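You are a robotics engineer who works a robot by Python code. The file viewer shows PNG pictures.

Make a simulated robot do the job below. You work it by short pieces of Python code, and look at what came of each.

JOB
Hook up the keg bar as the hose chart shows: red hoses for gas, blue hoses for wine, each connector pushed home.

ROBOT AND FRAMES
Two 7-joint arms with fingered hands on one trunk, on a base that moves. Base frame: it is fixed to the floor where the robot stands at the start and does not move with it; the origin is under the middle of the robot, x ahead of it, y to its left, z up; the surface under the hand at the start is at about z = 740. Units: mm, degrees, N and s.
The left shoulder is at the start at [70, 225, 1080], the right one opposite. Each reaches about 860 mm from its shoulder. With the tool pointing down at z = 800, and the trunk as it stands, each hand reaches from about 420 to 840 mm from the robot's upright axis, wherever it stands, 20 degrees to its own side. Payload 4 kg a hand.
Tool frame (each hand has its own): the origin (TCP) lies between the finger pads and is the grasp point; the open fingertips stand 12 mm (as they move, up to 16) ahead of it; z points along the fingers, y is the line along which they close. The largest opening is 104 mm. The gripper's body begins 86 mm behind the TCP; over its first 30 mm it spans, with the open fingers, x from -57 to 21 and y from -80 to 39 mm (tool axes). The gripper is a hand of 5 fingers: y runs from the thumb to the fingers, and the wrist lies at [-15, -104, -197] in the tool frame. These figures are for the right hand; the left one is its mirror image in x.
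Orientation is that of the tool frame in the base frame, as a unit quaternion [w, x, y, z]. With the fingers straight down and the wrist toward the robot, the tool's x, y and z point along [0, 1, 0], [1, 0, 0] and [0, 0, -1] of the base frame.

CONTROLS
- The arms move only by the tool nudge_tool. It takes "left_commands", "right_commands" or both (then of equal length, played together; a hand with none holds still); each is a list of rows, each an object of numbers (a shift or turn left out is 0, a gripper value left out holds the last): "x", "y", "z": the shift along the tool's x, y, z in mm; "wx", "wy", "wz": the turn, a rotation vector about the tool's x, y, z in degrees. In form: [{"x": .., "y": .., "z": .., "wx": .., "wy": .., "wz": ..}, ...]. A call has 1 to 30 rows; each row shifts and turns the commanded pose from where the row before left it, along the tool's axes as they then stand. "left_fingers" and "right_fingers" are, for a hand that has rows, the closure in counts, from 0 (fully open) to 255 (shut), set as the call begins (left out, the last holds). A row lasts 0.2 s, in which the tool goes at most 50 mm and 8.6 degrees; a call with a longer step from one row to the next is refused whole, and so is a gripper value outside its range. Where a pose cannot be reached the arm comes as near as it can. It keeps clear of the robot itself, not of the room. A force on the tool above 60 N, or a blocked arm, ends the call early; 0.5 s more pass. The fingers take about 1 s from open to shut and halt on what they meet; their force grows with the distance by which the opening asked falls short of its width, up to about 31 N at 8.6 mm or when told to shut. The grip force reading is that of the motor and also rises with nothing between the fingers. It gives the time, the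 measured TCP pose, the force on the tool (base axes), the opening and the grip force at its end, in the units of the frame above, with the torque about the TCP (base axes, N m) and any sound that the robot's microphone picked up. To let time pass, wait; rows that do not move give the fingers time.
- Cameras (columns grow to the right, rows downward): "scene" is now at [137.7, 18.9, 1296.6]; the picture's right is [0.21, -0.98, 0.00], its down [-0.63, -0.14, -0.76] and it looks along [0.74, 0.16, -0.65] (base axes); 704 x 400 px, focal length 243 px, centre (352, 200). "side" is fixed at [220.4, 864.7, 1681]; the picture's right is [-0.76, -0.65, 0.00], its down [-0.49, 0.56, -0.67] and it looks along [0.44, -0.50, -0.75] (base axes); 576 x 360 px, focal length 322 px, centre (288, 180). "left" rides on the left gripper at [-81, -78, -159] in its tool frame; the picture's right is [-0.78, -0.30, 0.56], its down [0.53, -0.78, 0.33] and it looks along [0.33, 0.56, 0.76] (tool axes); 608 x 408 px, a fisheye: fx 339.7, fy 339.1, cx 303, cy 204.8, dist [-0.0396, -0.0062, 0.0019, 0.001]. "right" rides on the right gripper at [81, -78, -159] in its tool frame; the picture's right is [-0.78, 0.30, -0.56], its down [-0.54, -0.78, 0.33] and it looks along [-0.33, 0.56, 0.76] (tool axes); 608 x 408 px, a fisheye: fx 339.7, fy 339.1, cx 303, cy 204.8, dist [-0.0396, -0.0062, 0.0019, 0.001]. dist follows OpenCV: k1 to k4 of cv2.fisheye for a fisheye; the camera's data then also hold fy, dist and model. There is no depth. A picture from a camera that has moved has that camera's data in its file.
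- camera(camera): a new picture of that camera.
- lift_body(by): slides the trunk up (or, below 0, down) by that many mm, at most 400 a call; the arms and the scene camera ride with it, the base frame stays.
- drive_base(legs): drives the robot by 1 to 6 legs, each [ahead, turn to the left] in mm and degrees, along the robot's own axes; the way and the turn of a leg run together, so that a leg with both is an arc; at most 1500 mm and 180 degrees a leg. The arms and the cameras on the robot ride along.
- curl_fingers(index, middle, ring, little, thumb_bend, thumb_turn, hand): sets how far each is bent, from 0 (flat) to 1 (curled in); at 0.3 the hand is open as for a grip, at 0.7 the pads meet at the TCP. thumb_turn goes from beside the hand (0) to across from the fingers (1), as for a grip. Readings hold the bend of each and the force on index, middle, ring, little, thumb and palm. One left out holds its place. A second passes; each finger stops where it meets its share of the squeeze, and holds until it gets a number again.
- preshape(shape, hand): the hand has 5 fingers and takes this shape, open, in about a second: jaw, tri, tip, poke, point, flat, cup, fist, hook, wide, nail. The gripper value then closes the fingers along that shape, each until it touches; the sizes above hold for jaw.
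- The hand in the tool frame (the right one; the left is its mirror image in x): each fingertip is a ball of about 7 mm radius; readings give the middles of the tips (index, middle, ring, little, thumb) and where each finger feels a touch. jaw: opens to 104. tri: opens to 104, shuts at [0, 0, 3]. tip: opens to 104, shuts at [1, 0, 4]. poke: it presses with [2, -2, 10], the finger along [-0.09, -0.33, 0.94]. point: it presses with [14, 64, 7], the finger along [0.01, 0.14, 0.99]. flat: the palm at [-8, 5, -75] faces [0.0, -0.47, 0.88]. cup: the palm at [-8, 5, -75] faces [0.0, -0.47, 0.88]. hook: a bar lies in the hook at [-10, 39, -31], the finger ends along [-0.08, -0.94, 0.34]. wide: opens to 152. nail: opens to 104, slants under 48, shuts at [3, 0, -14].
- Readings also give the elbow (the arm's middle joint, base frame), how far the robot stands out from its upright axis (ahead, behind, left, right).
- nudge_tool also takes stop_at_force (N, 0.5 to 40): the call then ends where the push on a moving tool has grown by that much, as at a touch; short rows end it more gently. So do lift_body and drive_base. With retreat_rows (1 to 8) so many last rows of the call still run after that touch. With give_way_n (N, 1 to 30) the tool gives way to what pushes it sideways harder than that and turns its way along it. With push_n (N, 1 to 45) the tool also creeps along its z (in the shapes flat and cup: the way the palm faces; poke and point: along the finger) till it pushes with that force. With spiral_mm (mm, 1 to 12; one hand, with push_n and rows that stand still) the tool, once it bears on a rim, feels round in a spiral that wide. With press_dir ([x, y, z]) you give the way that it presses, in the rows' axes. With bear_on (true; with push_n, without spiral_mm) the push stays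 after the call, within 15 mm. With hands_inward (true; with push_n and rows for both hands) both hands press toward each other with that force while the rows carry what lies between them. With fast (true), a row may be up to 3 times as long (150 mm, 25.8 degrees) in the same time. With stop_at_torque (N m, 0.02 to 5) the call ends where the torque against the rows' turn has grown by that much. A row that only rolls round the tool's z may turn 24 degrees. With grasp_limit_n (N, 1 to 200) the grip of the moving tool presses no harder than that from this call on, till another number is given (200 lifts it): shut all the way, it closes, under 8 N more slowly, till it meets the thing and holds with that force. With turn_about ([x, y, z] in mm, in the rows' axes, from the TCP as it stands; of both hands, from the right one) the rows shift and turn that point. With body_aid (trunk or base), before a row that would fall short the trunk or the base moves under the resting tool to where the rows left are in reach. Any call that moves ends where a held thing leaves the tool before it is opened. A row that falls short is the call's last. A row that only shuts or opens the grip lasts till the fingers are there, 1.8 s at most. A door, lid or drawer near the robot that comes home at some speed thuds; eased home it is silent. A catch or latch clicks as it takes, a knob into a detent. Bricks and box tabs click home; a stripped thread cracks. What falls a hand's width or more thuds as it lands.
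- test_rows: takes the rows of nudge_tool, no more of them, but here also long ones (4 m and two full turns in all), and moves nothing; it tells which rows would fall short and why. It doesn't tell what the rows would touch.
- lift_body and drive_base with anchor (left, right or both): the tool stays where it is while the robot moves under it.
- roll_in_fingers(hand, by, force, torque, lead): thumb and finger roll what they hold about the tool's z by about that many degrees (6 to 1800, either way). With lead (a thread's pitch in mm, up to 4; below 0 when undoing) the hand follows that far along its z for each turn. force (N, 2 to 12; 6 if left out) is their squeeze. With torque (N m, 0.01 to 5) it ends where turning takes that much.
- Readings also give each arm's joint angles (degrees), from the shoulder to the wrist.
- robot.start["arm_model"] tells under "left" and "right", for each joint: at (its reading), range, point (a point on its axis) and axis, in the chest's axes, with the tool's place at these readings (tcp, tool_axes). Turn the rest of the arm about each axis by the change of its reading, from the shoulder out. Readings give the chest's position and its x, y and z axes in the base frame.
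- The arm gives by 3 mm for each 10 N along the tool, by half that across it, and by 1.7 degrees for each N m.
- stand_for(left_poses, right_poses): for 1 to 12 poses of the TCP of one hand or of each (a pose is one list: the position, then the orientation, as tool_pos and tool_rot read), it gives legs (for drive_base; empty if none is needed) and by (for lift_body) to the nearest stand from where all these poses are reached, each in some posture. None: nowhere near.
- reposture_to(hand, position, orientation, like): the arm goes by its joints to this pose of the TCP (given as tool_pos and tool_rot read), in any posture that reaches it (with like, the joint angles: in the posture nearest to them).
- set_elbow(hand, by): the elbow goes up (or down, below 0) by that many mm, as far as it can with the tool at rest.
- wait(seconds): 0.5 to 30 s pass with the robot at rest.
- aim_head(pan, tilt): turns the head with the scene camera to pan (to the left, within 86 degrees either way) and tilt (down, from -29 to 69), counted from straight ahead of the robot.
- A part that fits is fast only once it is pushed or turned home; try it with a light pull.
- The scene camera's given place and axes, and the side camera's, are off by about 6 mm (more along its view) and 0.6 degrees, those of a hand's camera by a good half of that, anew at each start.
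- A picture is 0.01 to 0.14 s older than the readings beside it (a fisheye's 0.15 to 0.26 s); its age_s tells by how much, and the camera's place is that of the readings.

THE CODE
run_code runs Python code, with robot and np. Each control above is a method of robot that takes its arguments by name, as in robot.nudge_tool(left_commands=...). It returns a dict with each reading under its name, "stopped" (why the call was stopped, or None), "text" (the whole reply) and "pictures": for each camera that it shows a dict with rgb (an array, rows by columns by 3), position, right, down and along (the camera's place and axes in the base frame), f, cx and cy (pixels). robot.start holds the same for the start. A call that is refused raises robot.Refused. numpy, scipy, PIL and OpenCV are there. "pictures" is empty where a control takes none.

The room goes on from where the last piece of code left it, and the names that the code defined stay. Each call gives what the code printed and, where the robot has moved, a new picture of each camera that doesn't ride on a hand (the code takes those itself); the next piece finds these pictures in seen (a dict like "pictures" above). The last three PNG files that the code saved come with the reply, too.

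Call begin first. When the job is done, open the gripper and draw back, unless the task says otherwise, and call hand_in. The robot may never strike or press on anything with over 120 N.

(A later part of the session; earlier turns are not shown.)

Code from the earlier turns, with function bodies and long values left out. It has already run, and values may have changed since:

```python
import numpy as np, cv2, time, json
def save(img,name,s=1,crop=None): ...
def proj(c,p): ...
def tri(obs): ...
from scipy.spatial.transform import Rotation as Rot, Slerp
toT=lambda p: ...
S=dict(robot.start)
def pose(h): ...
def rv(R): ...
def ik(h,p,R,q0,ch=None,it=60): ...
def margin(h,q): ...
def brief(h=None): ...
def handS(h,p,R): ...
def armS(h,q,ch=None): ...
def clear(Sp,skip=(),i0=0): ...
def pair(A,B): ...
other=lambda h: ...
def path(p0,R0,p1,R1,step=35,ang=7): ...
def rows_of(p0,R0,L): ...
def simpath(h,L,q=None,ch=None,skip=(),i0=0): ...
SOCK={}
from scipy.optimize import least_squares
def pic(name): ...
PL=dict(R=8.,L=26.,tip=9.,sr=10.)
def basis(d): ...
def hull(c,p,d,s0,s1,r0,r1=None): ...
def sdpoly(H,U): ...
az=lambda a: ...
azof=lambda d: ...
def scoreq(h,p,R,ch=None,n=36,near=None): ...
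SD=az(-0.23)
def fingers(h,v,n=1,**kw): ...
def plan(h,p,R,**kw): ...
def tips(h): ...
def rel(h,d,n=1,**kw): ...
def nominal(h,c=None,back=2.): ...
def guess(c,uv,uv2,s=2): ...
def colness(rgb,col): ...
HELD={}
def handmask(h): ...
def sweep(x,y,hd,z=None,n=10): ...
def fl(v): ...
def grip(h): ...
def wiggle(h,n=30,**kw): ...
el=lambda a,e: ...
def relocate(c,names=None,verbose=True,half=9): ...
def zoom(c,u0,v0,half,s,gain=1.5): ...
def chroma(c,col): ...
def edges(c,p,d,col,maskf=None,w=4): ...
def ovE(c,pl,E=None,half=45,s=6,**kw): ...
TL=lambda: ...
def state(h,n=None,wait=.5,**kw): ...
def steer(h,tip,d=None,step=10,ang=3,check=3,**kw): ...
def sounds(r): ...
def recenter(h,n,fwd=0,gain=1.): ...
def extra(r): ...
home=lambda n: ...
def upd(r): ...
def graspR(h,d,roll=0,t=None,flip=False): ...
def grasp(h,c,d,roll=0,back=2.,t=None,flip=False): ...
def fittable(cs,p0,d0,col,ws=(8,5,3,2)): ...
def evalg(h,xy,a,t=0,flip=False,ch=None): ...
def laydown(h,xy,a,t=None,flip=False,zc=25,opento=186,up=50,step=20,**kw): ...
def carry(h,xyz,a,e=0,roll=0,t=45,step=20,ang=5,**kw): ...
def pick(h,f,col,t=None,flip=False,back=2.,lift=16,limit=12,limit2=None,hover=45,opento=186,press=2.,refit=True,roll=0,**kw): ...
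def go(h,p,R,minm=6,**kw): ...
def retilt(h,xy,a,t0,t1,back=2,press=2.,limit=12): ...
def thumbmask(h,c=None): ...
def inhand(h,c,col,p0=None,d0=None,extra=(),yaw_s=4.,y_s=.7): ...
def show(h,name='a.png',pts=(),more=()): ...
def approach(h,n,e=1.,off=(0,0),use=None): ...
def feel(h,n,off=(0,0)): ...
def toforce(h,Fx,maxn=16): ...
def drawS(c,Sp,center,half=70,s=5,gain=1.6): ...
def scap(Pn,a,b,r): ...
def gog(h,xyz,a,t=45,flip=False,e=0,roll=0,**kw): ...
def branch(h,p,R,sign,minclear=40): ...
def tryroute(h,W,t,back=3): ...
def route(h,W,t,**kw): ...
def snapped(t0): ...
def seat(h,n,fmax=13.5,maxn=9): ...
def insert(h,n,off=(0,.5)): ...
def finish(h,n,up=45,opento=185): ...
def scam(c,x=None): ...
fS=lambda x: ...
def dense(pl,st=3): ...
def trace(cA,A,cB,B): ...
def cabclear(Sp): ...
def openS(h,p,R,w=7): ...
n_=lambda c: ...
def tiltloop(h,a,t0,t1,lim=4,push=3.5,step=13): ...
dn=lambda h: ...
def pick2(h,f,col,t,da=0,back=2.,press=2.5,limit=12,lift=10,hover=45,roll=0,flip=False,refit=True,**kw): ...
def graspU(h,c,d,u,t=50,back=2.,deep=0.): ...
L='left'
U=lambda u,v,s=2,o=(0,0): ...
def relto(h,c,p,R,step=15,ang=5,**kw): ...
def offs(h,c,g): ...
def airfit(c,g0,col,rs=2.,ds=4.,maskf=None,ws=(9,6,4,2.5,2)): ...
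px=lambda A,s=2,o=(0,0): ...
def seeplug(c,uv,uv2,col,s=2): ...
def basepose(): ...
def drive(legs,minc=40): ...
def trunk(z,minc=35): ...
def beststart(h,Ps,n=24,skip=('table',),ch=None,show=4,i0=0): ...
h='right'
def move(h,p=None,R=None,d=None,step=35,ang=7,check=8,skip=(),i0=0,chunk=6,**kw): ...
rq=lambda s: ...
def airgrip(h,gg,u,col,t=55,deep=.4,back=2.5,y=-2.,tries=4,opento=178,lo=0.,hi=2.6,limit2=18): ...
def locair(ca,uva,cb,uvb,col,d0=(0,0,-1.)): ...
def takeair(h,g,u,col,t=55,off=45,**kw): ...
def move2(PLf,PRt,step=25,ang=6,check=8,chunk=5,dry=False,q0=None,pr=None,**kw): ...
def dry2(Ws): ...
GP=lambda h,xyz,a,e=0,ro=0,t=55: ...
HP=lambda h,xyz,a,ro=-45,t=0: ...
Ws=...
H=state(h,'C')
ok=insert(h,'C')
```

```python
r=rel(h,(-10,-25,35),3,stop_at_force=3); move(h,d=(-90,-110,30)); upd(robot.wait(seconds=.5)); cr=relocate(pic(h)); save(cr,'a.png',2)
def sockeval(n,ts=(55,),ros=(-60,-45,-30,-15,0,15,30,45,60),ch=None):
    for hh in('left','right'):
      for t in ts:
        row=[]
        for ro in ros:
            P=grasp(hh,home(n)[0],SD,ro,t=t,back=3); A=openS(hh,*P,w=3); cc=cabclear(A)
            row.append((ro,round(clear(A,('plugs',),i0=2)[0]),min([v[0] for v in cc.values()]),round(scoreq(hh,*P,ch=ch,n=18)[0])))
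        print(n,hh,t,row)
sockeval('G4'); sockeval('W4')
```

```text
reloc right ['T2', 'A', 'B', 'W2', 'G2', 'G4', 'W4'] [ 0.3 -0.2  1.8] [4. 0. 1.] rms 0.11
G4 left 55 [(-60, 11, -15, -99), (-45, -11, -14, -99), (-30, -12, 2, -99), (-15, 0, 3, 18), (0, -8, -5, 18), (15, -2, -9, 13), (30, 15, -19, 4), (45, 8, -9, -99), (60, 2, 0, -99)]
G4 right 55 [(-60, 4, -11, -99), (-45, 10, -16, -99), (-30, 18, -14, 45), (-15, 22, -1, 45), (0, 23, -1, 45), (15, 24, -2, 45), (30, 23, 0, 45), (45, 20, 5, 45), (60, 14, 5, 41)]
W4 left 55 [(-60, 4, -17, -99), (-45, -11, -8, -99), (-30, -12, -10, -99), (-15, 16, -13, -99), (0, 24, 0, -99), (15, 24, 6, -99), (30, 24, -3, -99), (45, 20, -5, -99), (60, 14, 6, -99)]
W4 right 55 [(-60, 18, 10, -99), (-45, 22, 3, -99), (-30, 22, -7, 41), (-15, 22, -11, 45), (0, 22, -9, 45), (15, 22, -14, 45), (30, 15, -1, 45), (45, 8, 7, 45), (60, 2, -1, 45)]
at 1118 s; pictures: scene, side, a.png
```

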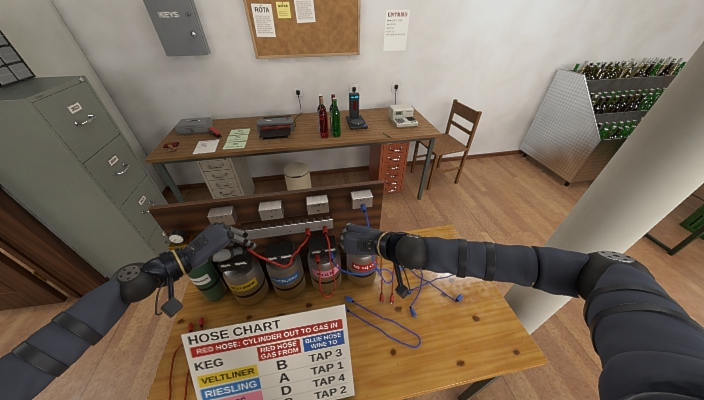

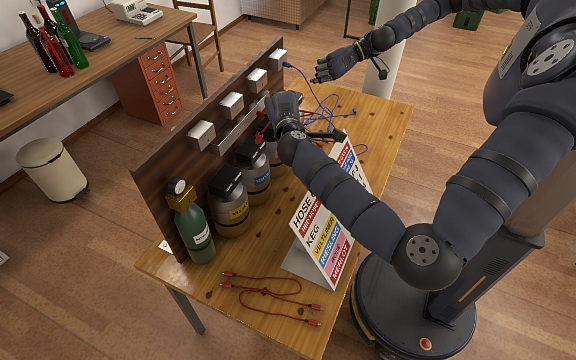

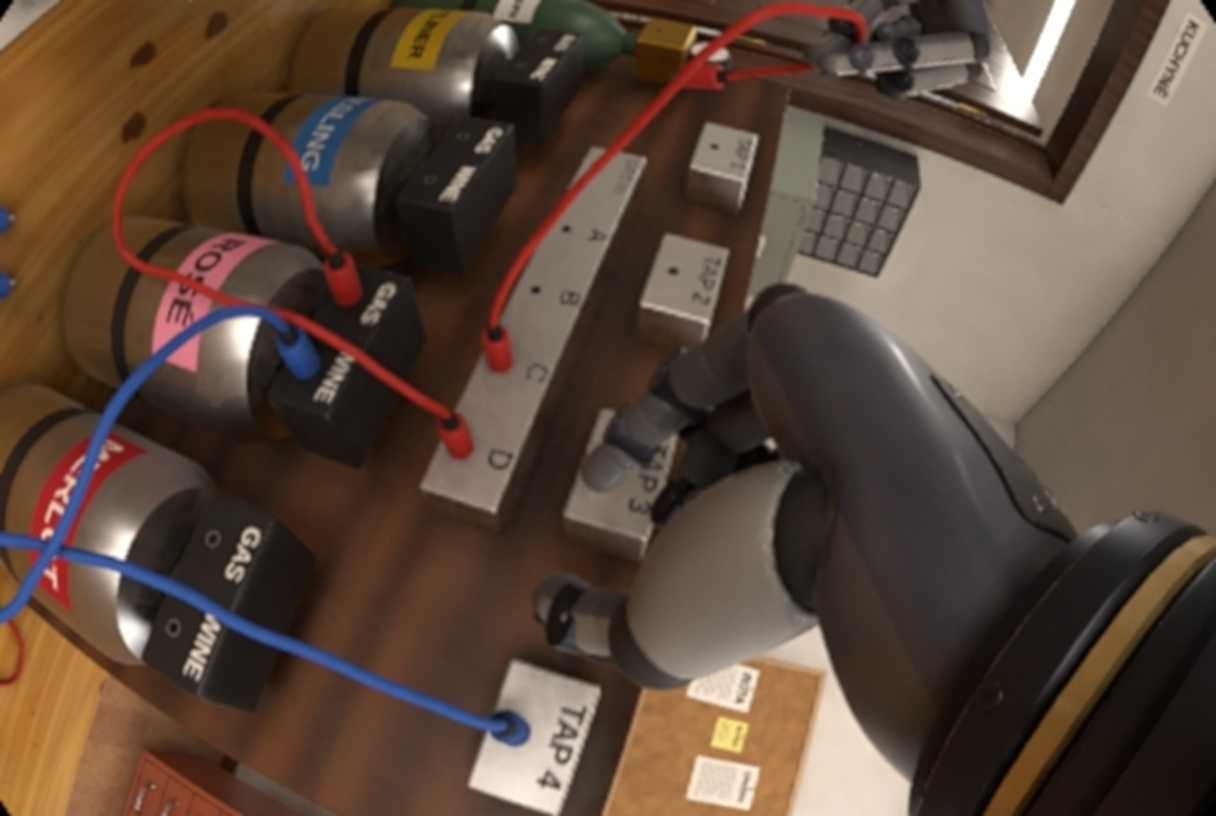

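```python
for a in (-45,-30,-15):
  for ro,t in ((-40,0),(-25,0),(-25,20),(-10,30)):
    P=HP(L,(735,-30,1195),a,ro,t); s=simpath(L,path(*pose(L),*P)); gp=P[0]+az(a)*55+[0,0,-100]; PB=graspU(h,gp,(0,0,-1),az(-80))
    print(a,ro,t,s['ok'],s['margin'],s['clear'],s['q'].round(),rq(scoreq(L,*P))[0],'pair',round(pair(handS(L,*P),handS(h,*PB))),cabclear(handS(h,*PB)))
```

```text
-45 -40 0 False 8 (84.7, 'taps', 17) [  70.    2.  -60.   28.  129. -107. -100.] -99 pair 67 {'b3': (43, 7), 'r3': (89, 0)}
-45 -25 0 False 9 (125.6, 'taps', 16) [  76.   -0.  -66.   28.  122. -106. -102.] -99 pair 56 {'b3': (43, 7), 'r3': (89, 0)}
-45 -25 20 True 28 (140.4, 'taps', 16) [  67.   13.  -61.   51.  123.  -87. -106.] 38 pair 61 {'b3': (43, 7), 'r3': (89, 0)}
-45 -10 30 True 32 (150.2, 'taps', 7) [  66.   21.  -64.   72.  113.  -73. -103.] 45 pair 53 {'b3': (43, 7), 'r3': (89, 0)}
-30 -40 0 True 16 (91.4, 'taps', 17) [ 70.   3. -60.  25. 132. -99. -99.] 20 pair 55 {'b3': (45, 8), 'r3': (81, 0)}
-30 -25 0 True 25 (137.0, 'taps', 16) [ 72.   9. -66.  42. 125. -90. -90.] 33 pair 45 {'b3': (45, 8), 'r3': (81, 0)}
-30 -25 20 True 32 (148.8, 'taps', 7) [ 63.  22. -61.  69. 120. -69. -92.] 45 pair 50 {'b3': (45, 8), 'r3': (81, 0)}
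-30 -10 30 True 34 (150.7, 'taps', 7) [ 66.  27. -68.  85. 106. -57. -85.] 45 pair 40 {'b3': (45, 8), 'r3': (81, 0)}
-15 -40 0 True 31 (116.0, 'taps', 17) [ 61.  18. -58.  56. 132. -75. -86.] 45 pair 40 {'b3': (51, 8), 'r3': (76, 0)}
-15 -25 0 True 33 (144.0, 'taps', 7) [ 68.  19. -66.  62. 123. -72. -76.] 45 pair 31 {'b3': (51, 8), 'r3': (76, 0)}
-15 -25 20 True 34 (149.6, 'taps', 7) [ 61.  30. -66.  84. 114. -49. -76.] 45 pair 33 {'b3': (51, 8), 'r3': (76, 0)}
-15 -10 30 True 36 (151.5, 'taps', 7) [ 70.  32. -77.  95.  93. -41. -60.] 45 pair 27 {'b3': (51, 8), 'r3': (76, 0)}
at 1118 s; pictures: none, as the robot has not moved
```

```python
move(h,d=(-60,-60,20)); move(h,*graspU(h,np.array([730,-175,1105.]),(0,0,-1),az(-85),t=55)); print(cabclear(handS(h,*pose(h))))
r=move(L,*HP(L,(730,70,1200),0,-30,10),step=15,ang=5); print(toT(S['left_force']))
r=move(L,*HP(L,(730,-20,1200),-40,-25,20),step=15,ang=5); print(toT(S['left_force'])); upd(robot.wait(seconds=1.5)); brief()
cr=relocate(pic(h)); cs=scam(pic('scene')); save(cr,'a.png',2); save(cs,'b.png',5,crop=(260,170,420,330))
```

```text
{'b3': (68, 2), 'r3': (179, 0)}
[ 0.2  1.  -0.6]
[ 0.5 -0.2 -0.6]
left p [ 730.4  -18.6 1201.9] F [0.6 0.3 0. ] gap 0.0 ff [0.0, 0.1, 0.0, 0.0, 0.0, 0.0] q [66, 19, -61, 61, 123, -81, -100] el [ 536.  314. 1312.]
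right p [ 729.7 -178.5 1108.8] F [-0.4 -0.5  0.1] gap 27.5 ff [0.1, 0.1, 0.1, 0.0, 0.0, 0.0] q [52, 58, -70, 100, 71, -32, 45] el [ 391. -494. 1318.]
reloc right ['T2', 'T3', 'A', 'B'] [-0.7  0.3 -0.4] [-0.  0.  4.] rms 0.08
at 1131 s; pictures: scene, side, a.png, b.png
```

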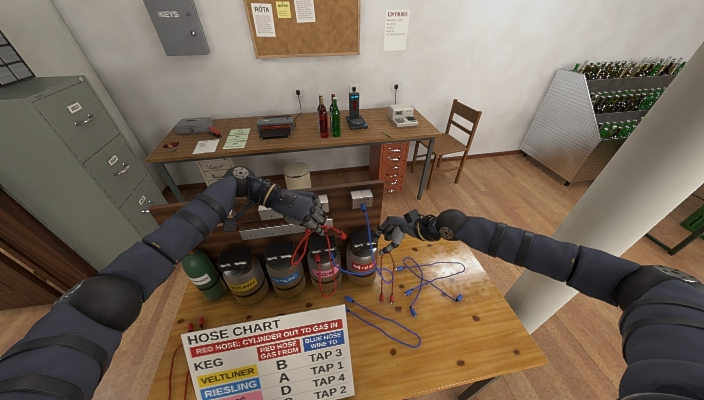

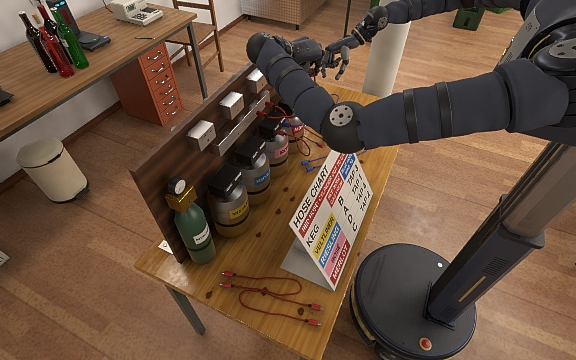

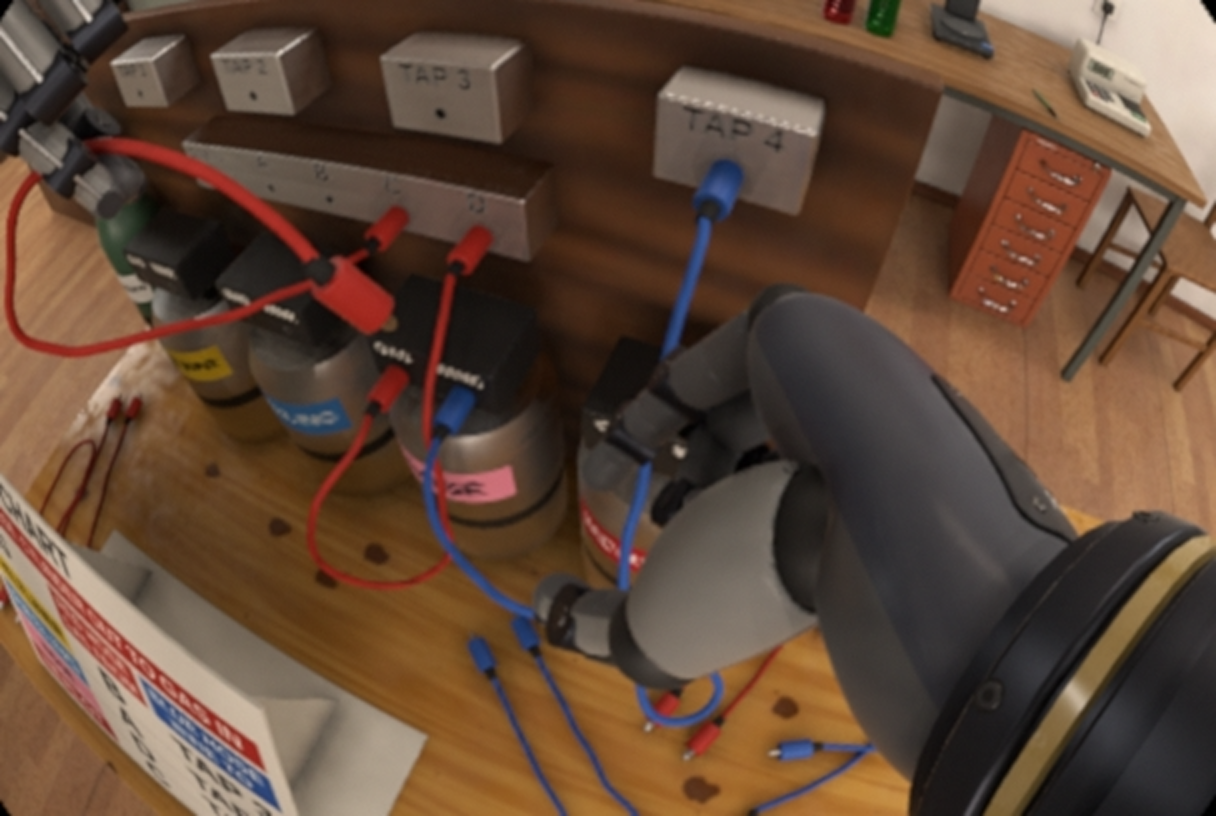

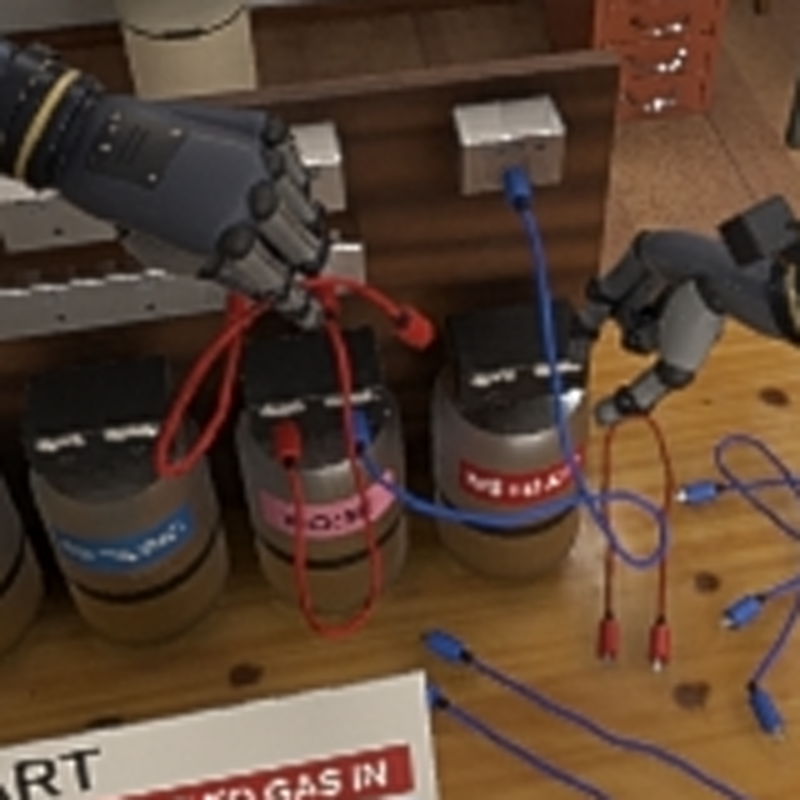

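```python
g=locair(cr,U(355,296),cs,U(415,330,5,(260,170)),'r',d0=el(-40,-40)); print(azof(g[1]),np.degrees(np.arcsin(g[1][2]))); save(ovE(cr,g[:2],g[3]),'a.png')
def searchu(h,g,t=55,ch=None,show=True):
    o=other(h); AO=armS(o,S[o+'_joint angles']); _,a_,b_=basis(g[1]); out=[]
    for k in range(0,360,15):
        u_=a_*np.cos(np.radians(k))+b_*np.sin(np.radians(k)); P=graspU(h,g[0],g[1],u_,t=t); A=openS(h,*P,w=8)
        pc=pair(A,AO); cl_=clear(A)[0]
        if pc<0 or cl_<5: continue
        sc_,q=scoreq(h,*P,ch=ch,n=18,near=np.array(S[h+'_joint angles']))
        if q is None: continue
        cc=min(v[0] for v in cabclear(A).values()); out.append((min(sc_,pc*1.2,cl_,cc+15,40)-.02*np.degrees(np.linalg.norm(rv(pose(h)[1].T@P[1]))),u_,round(pc),round(cl_),round(sc_),cc,q.round().astype(int).tolist()))
    out.sort(key=lambda o:-o[0])
    if show:
        for o in out[:6]: print(round(o[0]),'u az %.0f el %.0f'%(azof(o[1]),np.degrees(np.arcsin(o[1][2]))),'pair,clear,score,cab',o[2:])
    return out
out=searchu(h,g)
```

```text
tri [ 762.8  -79.4 1136.6] [0.8, 0.8] fit [ 762.5  -79.  1138.5] [ 0.3 -0.3 -0.9] 0.27 67
-41.15178134323042 -64.64674796016519
39 u az -75 el 22 pair,clear,score,cab (50, 93, 41, 95, [58, 42, -71, 103, 42, -46, 49])
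39 u az -59 el 24 pair,clear,score,cab (47, 90, 45, 95, [60, 39, -67, 95, 64, -50, 20])
39 u az -42 el 25 pair,clear,score,cab (44, 90, 45, 99, [63, 34, -65, 85, 78, -59, -3])
39 u az -26 el 25 pair,clear,score,cab (38, 81, 45, 107, [79, 30, -87, 73, 102, -59, -21])
35 u az -90 el 17 pair,clear,score,cab (51, 100, 35, 100, [59, 43, -78, 109, 19, -50, 80])
33 u az -10 el 22 pair,clear,score,cab (29, 74, 42, 112, [79, 21, -85, 60, 105, -73, -37])
at 1131 s; pictures: a.png
```

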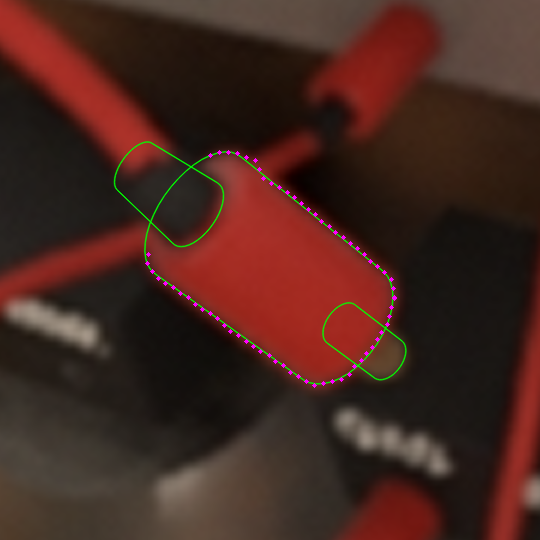

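```python
u=out[1][1]; print(takeair(h,g,u,'r'))
```

```text
near [ 763.6  -77.9 1141.7] [ 0.3 -0.3 -0.9] 0.27 59
   0.16 61 {'t': 54.3, 'yaw': -0.5, 'ahead': 1.9, 'deep': -2.4, 'y': -1.9}
   0.16 61 {'t': 54.0, 'yaw': 0.0, 'ahead': 1.4, 'deep': -0.5, 'y': -1.7}
   0.19 60 {'t': 53.9, 'yaw': -0.0, 'ahead': 1.7, 'deep': -0.5, 'y': -1.7}
   0.23 60 {'t': 54.1, 'yaw': 0.1, 'ahead': 2.2, 'deep': 0.3, 'y': -2.1}
inhand n 18 rms 0.57 t 58.5 yaw 10.6 ahead 4.8 deep -2.6 az -25.1 el -62.2 gap 7.6
right t 1143.6 gap 7.6 [10.1, 0.0, 0.0, 0.1, 10.5, 0.0] tips [[1.8, 9.2, 4.3], [-8.0, -1.9, -59.8], [0.0, -13.8, 3.1]] touch [[3.5, 5.1, 4.8], None, None, None, [2.8, -9.4, 3.9]]
   0.27 60 {'t': 53.8, 'yaw': 0.8, 'ahead': 1.7, 'deep': 0.2, 'y': -2.2}
   0.19 60 {'t': 54.2, 'yaw': 0.3, 'ahead': 1.9, 'deep': 0.7, 'y': -2.4}
inhand n 3 rms 0.04 t 53.4 yaw -0.3 ahead 1.5 deep 0.9 az -50.3 el -61.1 gap 0.0
right t 1150.3 gap 0.0 [0.0, 0.0, 0.0, 0.0, 0.0, 0.0] tips [[2.6, 2.4, 3.6], [-8.1, -3.7, -49.6], [0.5, -6.6, 3.3]] touch [[3.5, 5.1, 4.8], None, None, None, [2.8, -9.4, 3.9]]
   0.44 55 {'t': 55.2, 'yaw': 0.2, 'ahead': 1.9, 'deep': -0.7, 'y': -4.2}
   0.2 59 {'t': 55.6, 'yaw': 1.4, 'ahead': 1.5, 'deep': -0.5, 'y': -2.7}
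   0.2 59 {'t': 55.7, 'yaw': 0.9, 'ahead': 1.6, 'deep': -0.5, 'y': -2.6}
   0.17 59 {'t': 55.5, 'yaw': 1.0, 'ahead': 2.1, 'deep': 1.3, 'y': -2.2}
inhand n 0 rms 9.00 t 55.5 yaw -0.0 ahead 2.6 deep 1.9 az -49.1 el -63.0 gap 0.0
right t 1160.2 gap 0.0 [0.0, 0.1, 0.1, 0.0, 0.0, 0.0] tips [[2.4, 3.8, 4.3], [-9.0, -2.9, -52.0], [-0.8, -3.8, 3.5]] touch [[3.5, 5.1, 4.8], None, None, None, [2.8, -9.4, 3.9]]
   0.54 55 {'t': 55.5, 'yaw': 1.4, 'ahead': 3.6, 'deep': 0.1, 'y': -3.4}
   0.22 59 {'t': 56.1, 'yaw': 0.2, 'ahead': 3.5, 'deep': -0.5, 'y': -0.7}
   0.2 59 {'t': 55.8, 'yaw': 0.4, 'ahead': 2.6, 'deep': 0.4, 'y': -1.5}
inhand n 0 rms 9.00 t 55.8 yaw 0.0 ahead 3.8 deep 2.1 az -48.9 el -63.3 gap 0.0
right t 1169.0 gap 0.0 [0.1, 0.0, 0.0, 0.1, 0.0, 0.1] tips [[3.9, 2.5, 4.4], [-8.4, -3.8, -54.7], [0.2, -5.5, 2.7]] touch [[3.5, 5.1, 4.8], None, None, None, [2.8, -9.4, 3.9]]
False
at 1169 s; pictures: scene, side, a.png
```

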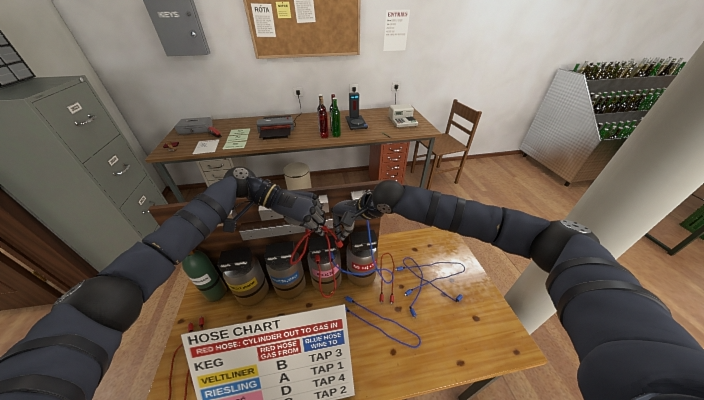

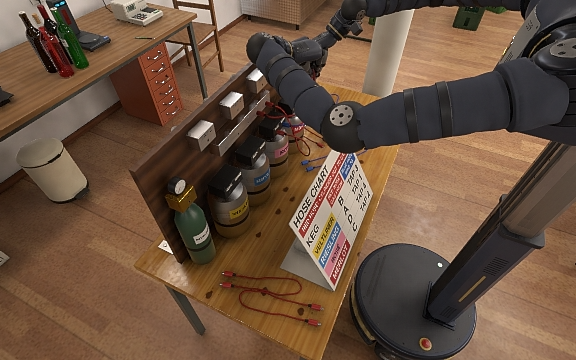

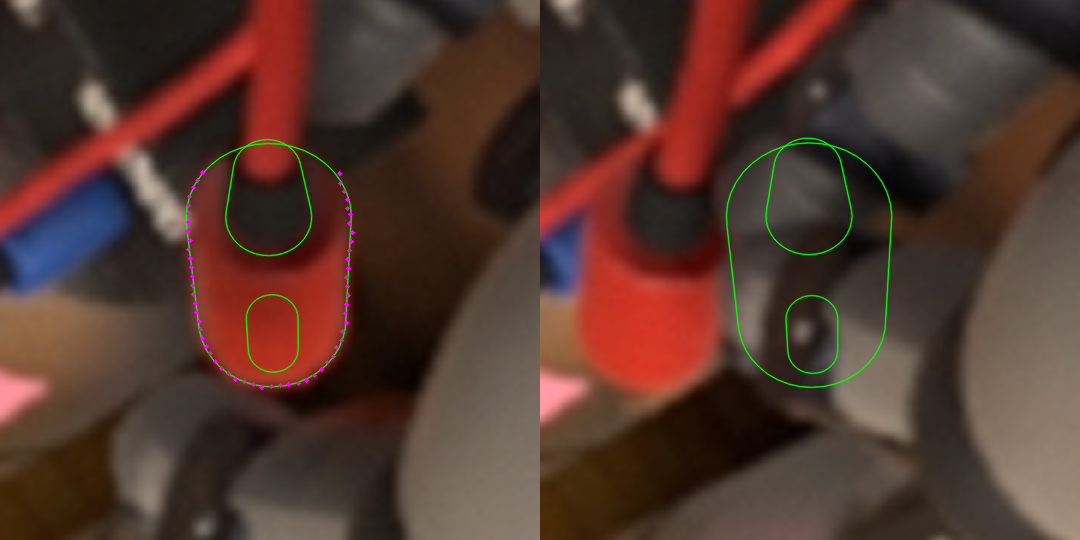

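```python
fingers(h,170,5); upd(robot.wait(seconds=1.2)); c2=relocate(pic(h)); cs=scam(pic('scene')); HELD.pop(h,None)
g2=airfit(c2,g[:2],'r',rs=20,ds=10); print(g2[:3],offs(h,c2,g2))
gs=airfit(cs,g2[:2],'r',rs=1,ds=2,ws=(3,2,1.5)); pp,e=tri([(c2,*proj(c2,g2[0])),(cs,*proj(cs,gs[0]))]); print(pp,e,offs(h,c2,(pp,g2[1])))
save(np.hstack([ovE(c2,g2[:2],g2[3],gain=1.3),ovE(cs,gs[:2],gs[3],half=18,s=15,gain=1.3)]),'a.png'); grip(h)
```

```text
reloc right ['T3', 'W4'] [-0.4 -0.7 -0.2] [ 3.  2. -4.] rms 0.05
(array([ 757.5,  -72.4, 1138.4]), array([ 0.3, -0.3, -0.9]), 0.19054178955619377) {'t': 57.0, 'yaw': 0.6, 'ahead': 3.1, 'deep': -1.2, 'y': -1.2}
[ 762.8  -72.7 1129.4] [0.4, 0.4] {'t': 57.0, 'yaw': 0.6, 'ahead': 12.9, 'deep': -2.3, 'y': 2.5}
right t 1175.3 gap 34.1 [0.0, 0.0, 0.0, 0.1, 0.0, 0.0] tips [[0.0, 23.0, 4.4], [-8.9, -3.8, -46.4], [0.4, -25.1, 3.1]] touch [[3.5, 5.1, 4.8], None, None, None, [2.8, -9.4, 3.9]]
at 1175 s; pictures: scene, side, a.png
```

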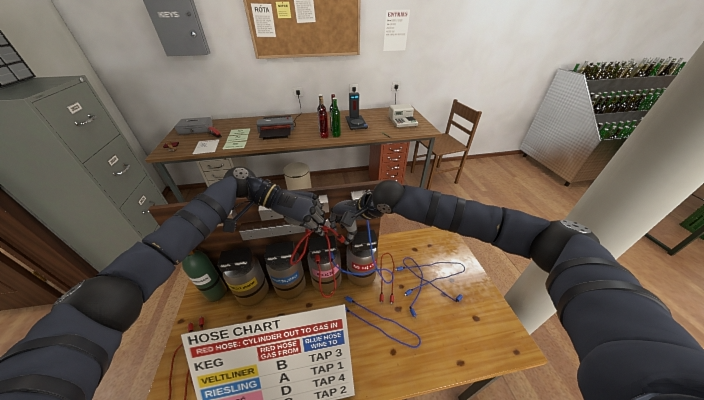

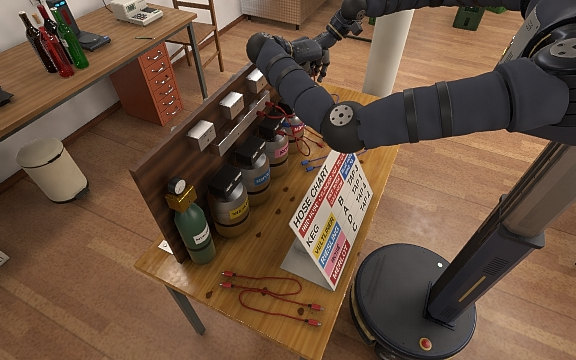

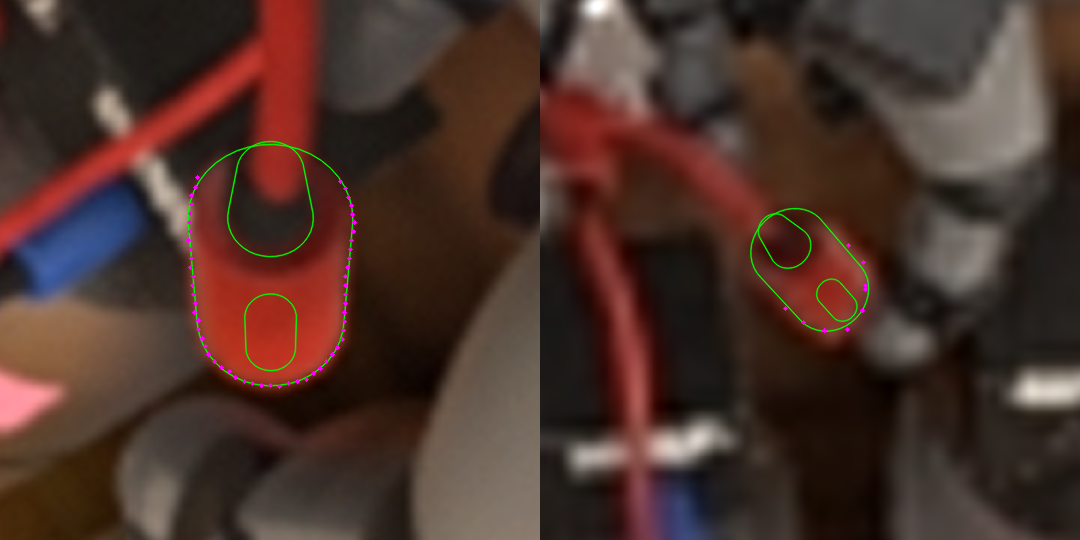

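```python
ca=pic(h); ga=airfit(ca,g2[:2],'r',rs=20,ds=10)
p_,R_=pose(h); move(h,p_+u*80); upd(robot.wait(seconds=.7)); cb=pic(h); gb=airfit(cb,g2[:2],'r',rs=20,ds=10,ws=(12,9,6,4,2.5,2)); print(ga[:3],gb[:3])
pp,e=tri([(ca,*proj(ca,ga[0])),(cb,*proj(cb,gb[0]))]); print(pp,e,offs(h,ca,(pp,ga[1])))
cs=scam(pic('scene')); gs=airfit(cs,(pp,ga[1]),'r',rs=1,ds=2,ws=(3,2,1.5)); print(tri([(ca,*proj(ca,ga[0])),(cs,*proj(cs,gs[0]))]),tri([(cb,*proj(cb,gb[0])),(cs,*proj(cs,gs[0]))]))
save(np.hstack([ovE(cb,gb[:2],gb[3],gain=1.3),ovE(cs,gs[:2],gs[3],half=18,s=15,gain=1.3)]),'a.png')
```

```text
(array([ 758.2,  -72.4, 1138.1]), array([ 0.3, -0.3, -0.9]), 0.1738485479313074) (array([ 760.8,  -75.4, 1137.4]), array([ 0.3, -0.3, -0.9]), 0.38595929637002757)
[ 764.1  -72.6 1128.2] [0.2, 0.2] {'t': 55.7, 'yaw': -0.2, 'ahead': 14.6, 'deep': -2.4, 'y': 2.9}
(array([ 764.3,  -73.2, 1127.4]), [0.9, 0.9]) (array([ 763.3,  -73.5, 1128.6]), [0.7, 0.7])
at 1178 s; pictures: scene, side, a.png
```

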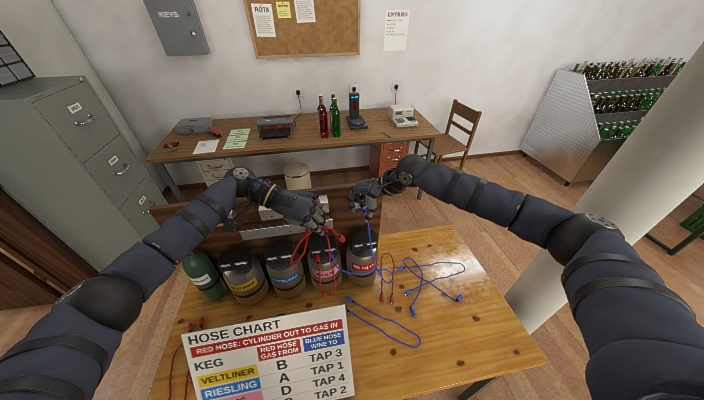

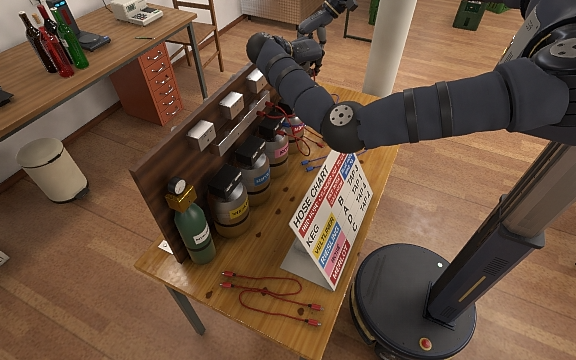

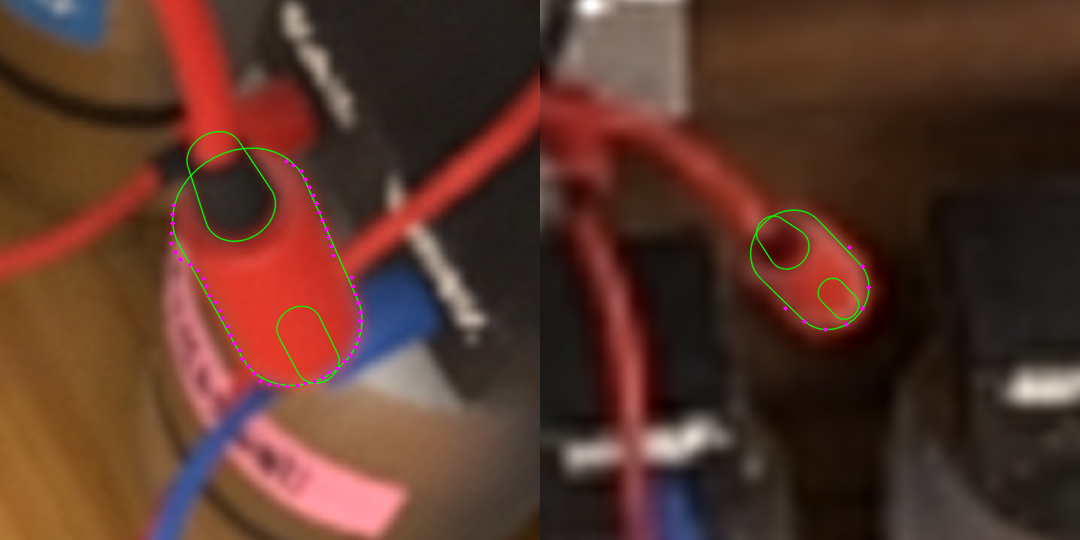

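```python
def airfit(c,g0,col,rs=2.,ds=4.,maskf=None,ws=(9,6,4,2.5,2)):
    p0,d0=np.array(g0[0],float),np.array(g0[1],float); _,a,b=basis(d0); v=p0-c['position']; v/=np.linalg.norm(v); l=PL['L']/2
    def un(x):
        d=d0+a*np.radians(x[3])+b*np.radians(x[4]); return p0+x[:3],d/np.linalg.norm(d)
    x=np.zeros(6)
    for w in ws:
        E=edges(c,*un(x),col,maskf,w)
        f=lambda x:np.r_[(sdpoly(hull(c,*un(x),-l,l,PL['R']),E)-x[5])/.6,x[:3]@v/rs*3,x[3:5]/ds*3,x[5]/.5]
        s=least_squares(f,x,loss='soft_l1',jac=lambda x:np.array([(f(x+e*.03)-f(x-e*.03))/.06 for e in np.eye(6)]).T,max_nfev=20); x=s.x
    return (*un(x),float(np.sqrt(np.mean((s.fun[:len(E)]*.6)**2))) if len(E) else 9.,E)
def takeair(h,g,u,col,t=55,off=75,**kw):
    P=graspU(h,g[0],g[1],u,t=t); fingers(h,170,1); r=move(h,P[0]+u*off,P[1]); upd(robot.wait(seconds=.7)); c1=pic(h)
    g1=airfit(c1,g[:2],col,rs=3,ds=15,ws=(14,9,6,4,2.5,2)); print('near',g1[0],g1[1],round(g1[2],2),len(g1[3]))
    if g1[2]>.6 or len(g1[3])<30: save(ovE(c1,g1[:2],g1[3],half=70,s=4),'a.png'); raise Exception('fit doubtful')
    P=graspU(h,g1[0],g1[1],u,t=t,deep=.4,back=2.5); s=simpath(h,path(*pose(h),*P))
    if s['clear'][0]<8 or s['pair']<5: raise Exception(str(s))
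    relto(h,c1,P[0]+P[1][:,1]*1.5,P[1]); upd(robot.wait(seconds=.7)); c2=pic(h); g2=airfit(c2,g1[:2],col,rs=3,ds=6)
    pp,e=tri([(c1,*proj(c1,g1[0])),(c2,*proj(c2,g2[0]))]); print('tri',pp,e,'shift',pp-g1[0])
    if e[0]>1.5 or np.linalg.norm(pp-g1[0])>9: save(np.hstack([ovE(c1,g1[:2],g1[3]),ovE(c2,g2[:2],g2[3])]),'a.png'); raise Exception('views disagree')
    return airgrip(h,((pp*2+g1[0])/3,g2[1]),u,col,t=t,**kw)
print(takeair(h,(np.array([764,-73,1128.]),ga[1]),u,'r',tries=2))
```

```text
near [ 763.7  -71.8 1128.4] [ 0.3 -0.4 -0.9] 0.42 60
tri [ 763.   -72.5 1130.4] [0.0, 0.0] shift [-0.7 -0.6  2. ]
   0.27 59 {'t': 54.7, 'yaw': 1.4, 'ahead': 0.6, 'deep': -1.1, 'y': -3.0}
   0.24 58 {'t': 55.4, 'yaw': 1.6, 'ahead': 2.4, 'deep': 1.6, 'y': -1.9}
   0.25 59 {'t': 55.0, 'yaw': 1.1, 'ahead': 2.4, 'deep': 1.1, 'y': -2.4}
   0.25 58 {'t': 54.8, 'yaw': 1.4, 'ahead': 1.6, 'deep': 0.5, 'y': -2.3}
relocate: too few 1
inhand n 29 rms 0.29 t 55.8 yaw 2.8 ahead -4.7 deep 0.8 az -48.4 el -63.9 gap 12.3
right t 1190.7 gap 12.3 [11.2, 0.0, 0.0, 0.0, 11.2, 0.0] tips [[1.2, 12.3, 4.0], [-7.9, -1.9, -58.3], [0.0, -11.0, 2.8]] touch [[0.6, 9.7, 3.0], None, None, None, [0.5, -6.2, 2.7]]
True
at 1191 s; pictures: scene, side, a.png
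```

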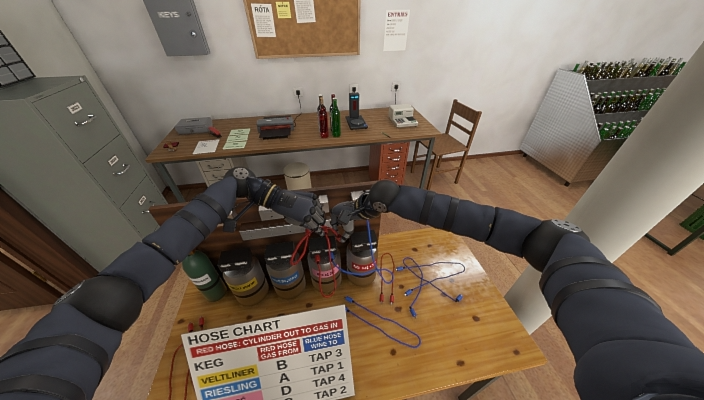

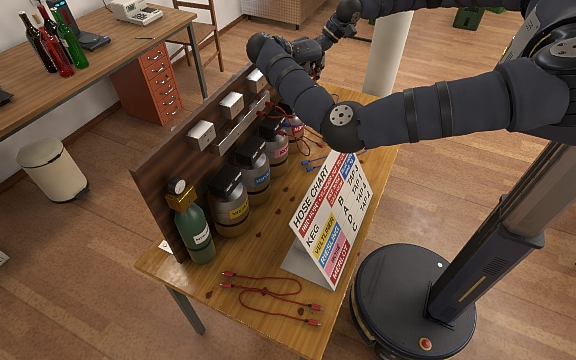

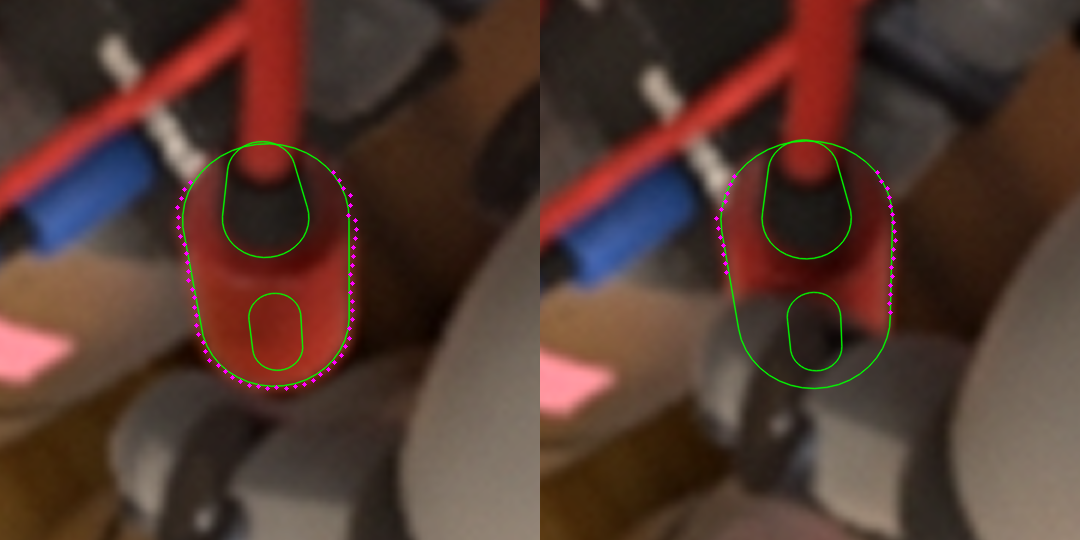

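```python
def inhand(h,c,col,p0=None,d0=None,extra=(),yaw_s=4.,y_s=.7):
    tp,R=c['tool']; ft=np.array(c['S'][h+'_fingertips']); ym=(ft[0,1]+ft[4,1])/2+YM[h]
    if p0 is None: p0,d0=nominal(h,c)
    sg=1 if h=='left' else -1
    def un(x): 
        t=np.radians(x[3]); return tp+R@x[:3],R@np.array([sg*np.cos(t)*np.cos(np.radians(x[4])),np.sin(np.radians(x[4])),np.sin(t)*np.cos(np.radians(x[4]))])
    dl=R.T@d0; x=np.r_[R.T@(p0-tp),np.degrees(np.arctan2(dl[2],sg*dl[0])),np.degrees(np.arcsin(dl[1])),0]; x[1]=ym; x0=x.copy()
    for w in(9,6,4,2.5,2):
        E=edges(c,*un(x),col,thumbmask(h,c),w)
        def f(x):
            p,d=un(x); l=PL['L']/2
            return np.concatenate([(sdpoly(hull(c,p,d,-l,l,PL['R']),E)-x[5])/.6,[(x[1]-ym)/y_s,x[4]/yaw_s,x[5]/.6],(x-x0)[[0,2,3]]/np.array([3,3,15.])])
        s=least_squares(f,x,loss='soft_l1',jac=lambda x:np.array([(f(x+e*.03)-f(x-e*.03))/.06 for e in np.eye(6)]).T,max_nfev=20); x=s.x
    p,d=un(x); dl=R.T@d; off=x[:3]-np.array([ft[[0,4],0].mean(),ym,3.3]); up=np.array([sg*dl[2],0,-sg*dl[0]])
    rms=np.sqrt(np.mean((s.fun[:len(E)]*.6)**2)) if len(E) else 9
    print('inhand n',len(E),'rms %.2f b %.2f'%(rms,x[5]),'t %.1f yaw %.1f'%(x[3],x[4]),'ahead %.1f deep %.1f'%(off@dl,off@up),'az %.1f el %.1f'%(azof(d),np.degrees(np.arcsin(d[2]))),'gap',c['S'][h+'_finger_gap'])
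    HELD[h].update(c=x[:3],d=dl,E=E,t=x[3],deep=off@up,rms=rms,ahead=off@dl)
    return p,d
YM={'left':.8,'right':.8}
HELD[h]['c']=HELD[h]['c']+5*HELD[h]['d']; H=state(h,wait=0)
fingers(L,120,4); p_,R_=pose(L); r=move(L,p_-R_[:,2]*50+[0,10,0],step=20,stop_at_force=3); print(toT(S['left_force'])); cl=pic(L); save(cl,'a.png',1.5)
H=state(h)
W=[((770,-100,1090),-10,-30,0),((775,-120,1030),0,-10,35),((795,-135,985),0,-3,42),((800,-145,963),0,1,42)]
tryroute(h,W,55); print([cabclear(handS(h,*GP(h,*w))) for w in W])
```

```text
relocate: too few 1
inhand n 27 rms 0.18 b 0.68 t 55.8 yaw 2.1 ahead 2.7 deep 0.1 az -50.1 el -64.0 gap 12.2
[-0.2  0.5  0.7]
inhand n 30 rms 0.21 b 0.81 t 55.2 yaw 1.4 ahead 2.7 deep -0.2 az -51.7 el -63.5 gap 11.3
((770, -100, 1090), -10, -30, 0) True (89.5, 'plugs', 7) self 193 pair 68 mg 50 [ 69.  41. -88.  94.  69. -36. -32.]
((775, -120, 1030), 0, -10, 35) True (75.3, 'chart', 4) self 186 pair 95 mg 46 [  70.   33. -101.   93.   40.  -47.  -41.]
((795, -135, 985), 0, -3, 42) True (52.8, 'plugs', 6) self 172 pair 110 mg 44 [  64.   29. -103.   85.   25.  -46.  -37.]
((800, -145, 963), 0, 1, 42) True (45.3, 'kegs', 2) self 166 pair 151 mg 45 [  60.   28. -102.   81.   15.  -43.  -32.]
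[{'b3': (74, 1), 'r3': (104, 0)}, {'b3': (40, 1), 'r3': (83, 2)}, {'b3': (5, 3), 'r3': (54, 7)}, {'b3': (-7, 4), 'r3': (51, 7)}]
at 1196 s; pictures: scene, side, a.png
```

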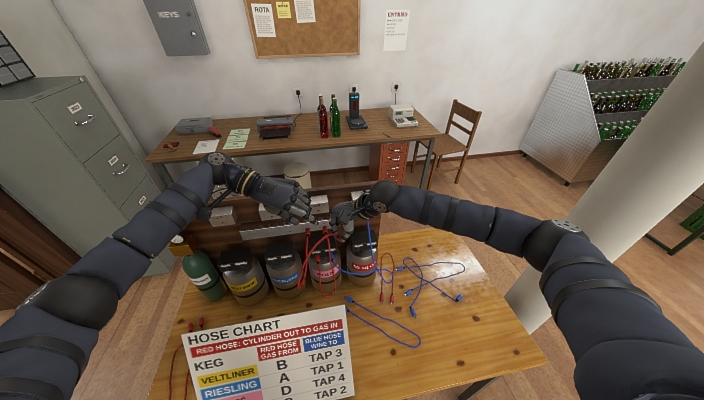

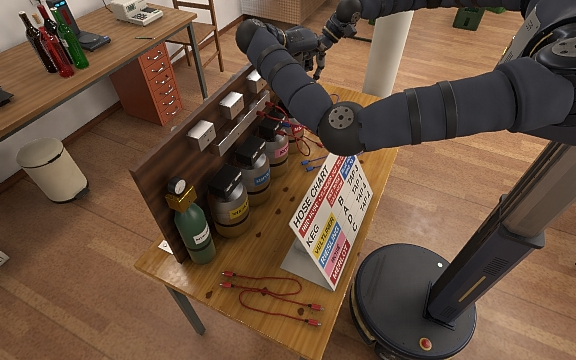

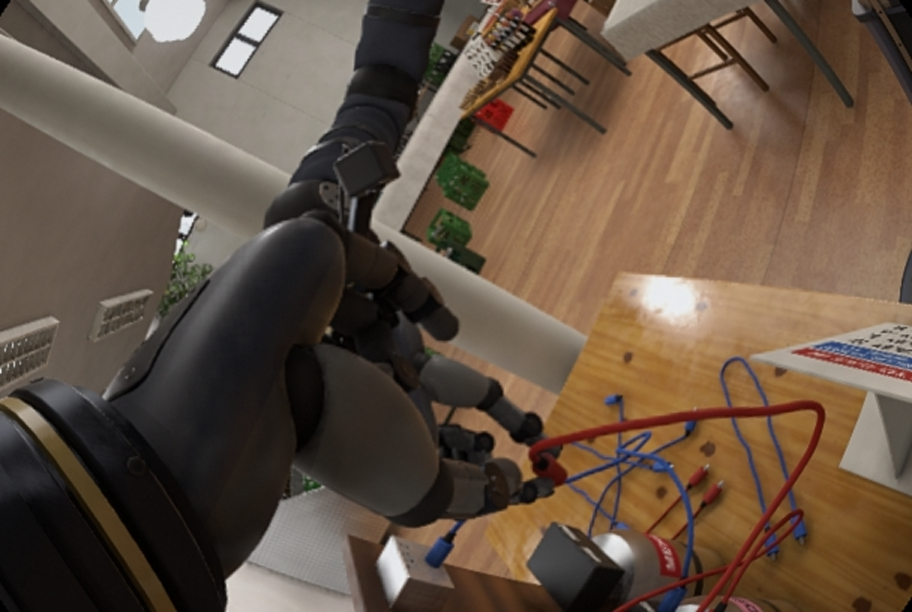

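```python
move(L,*HP(L,(680,220,1280),10,-25,15),step=45,ang=8)
W=[((770,-100,1090),-10,-30,0),((780,-120,1030),0,-10,30),((798,-138,985),0,-3,34)]
route(h,W,55,step=25,ang=7); H=state(h,'G4'); steer(h,SOCK['G4']-18*SD,el(-.23,1),step=15); H=state(h,'G4'); show(h,pts=[SOCK['G4']]); save(H['cam'],'b.png',1.5); grip(h)
```

```text
at [ 767.  -99. 1096.] gap 9.9 ff 16.4 q [69, 40, -87, 94, 68, -36, -31] (232.4, 'plugs', 20)
at [ 775. -118. 1032.] gap 10.0 ff 16.5 q [69, 34, -99, 92, 42, -42, -41] (212.5, 'plugs', 20)
at [ 793. -136.  987.] gap 10.0 ff 16.5 q [62, 32, -99, 85, 25, -38, -37] (169.5, 'chart', 20)
inhand n 28 rms 0.15 b 0.45 t 54.5 yaw 0.8 ahead 2.6 deep -0.7 az 1.0 el -3.2 gap 10.0
   tip-sock: along -24.3 left 8.2 up 21.9 reloc [ 0.8 -0.5  1.3] F [-0.4 -0.3 -0.7] ff 16.4
inhand n 28 rms 0.20 b 0.61 t 54.3 yaw 0.5 ahead 3.3 deep -0.6 az -0.4 el 1.6 gap 10.0
   tip-sock: along -17.4 left -1.1 up 1.5 reloc [ 1.  -0.7  1.8] F [-0.4  0.2  0.1] ff 16.9
right t 1206.2 gap 10.0 [16.9, 0.0, 0.1, 0.0, 16.9, 0.1] tips [[1.0, 12.6, 3.6], [-7.9, -1.9, -58.3], [1.0, -10.7, 3.9]] touch [[1.2, 9.2, 2.7], None, None, None, [1.9, -6.1, 2.6]]
at 1206 s; pictures: scene, side, a.png, b.png
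```

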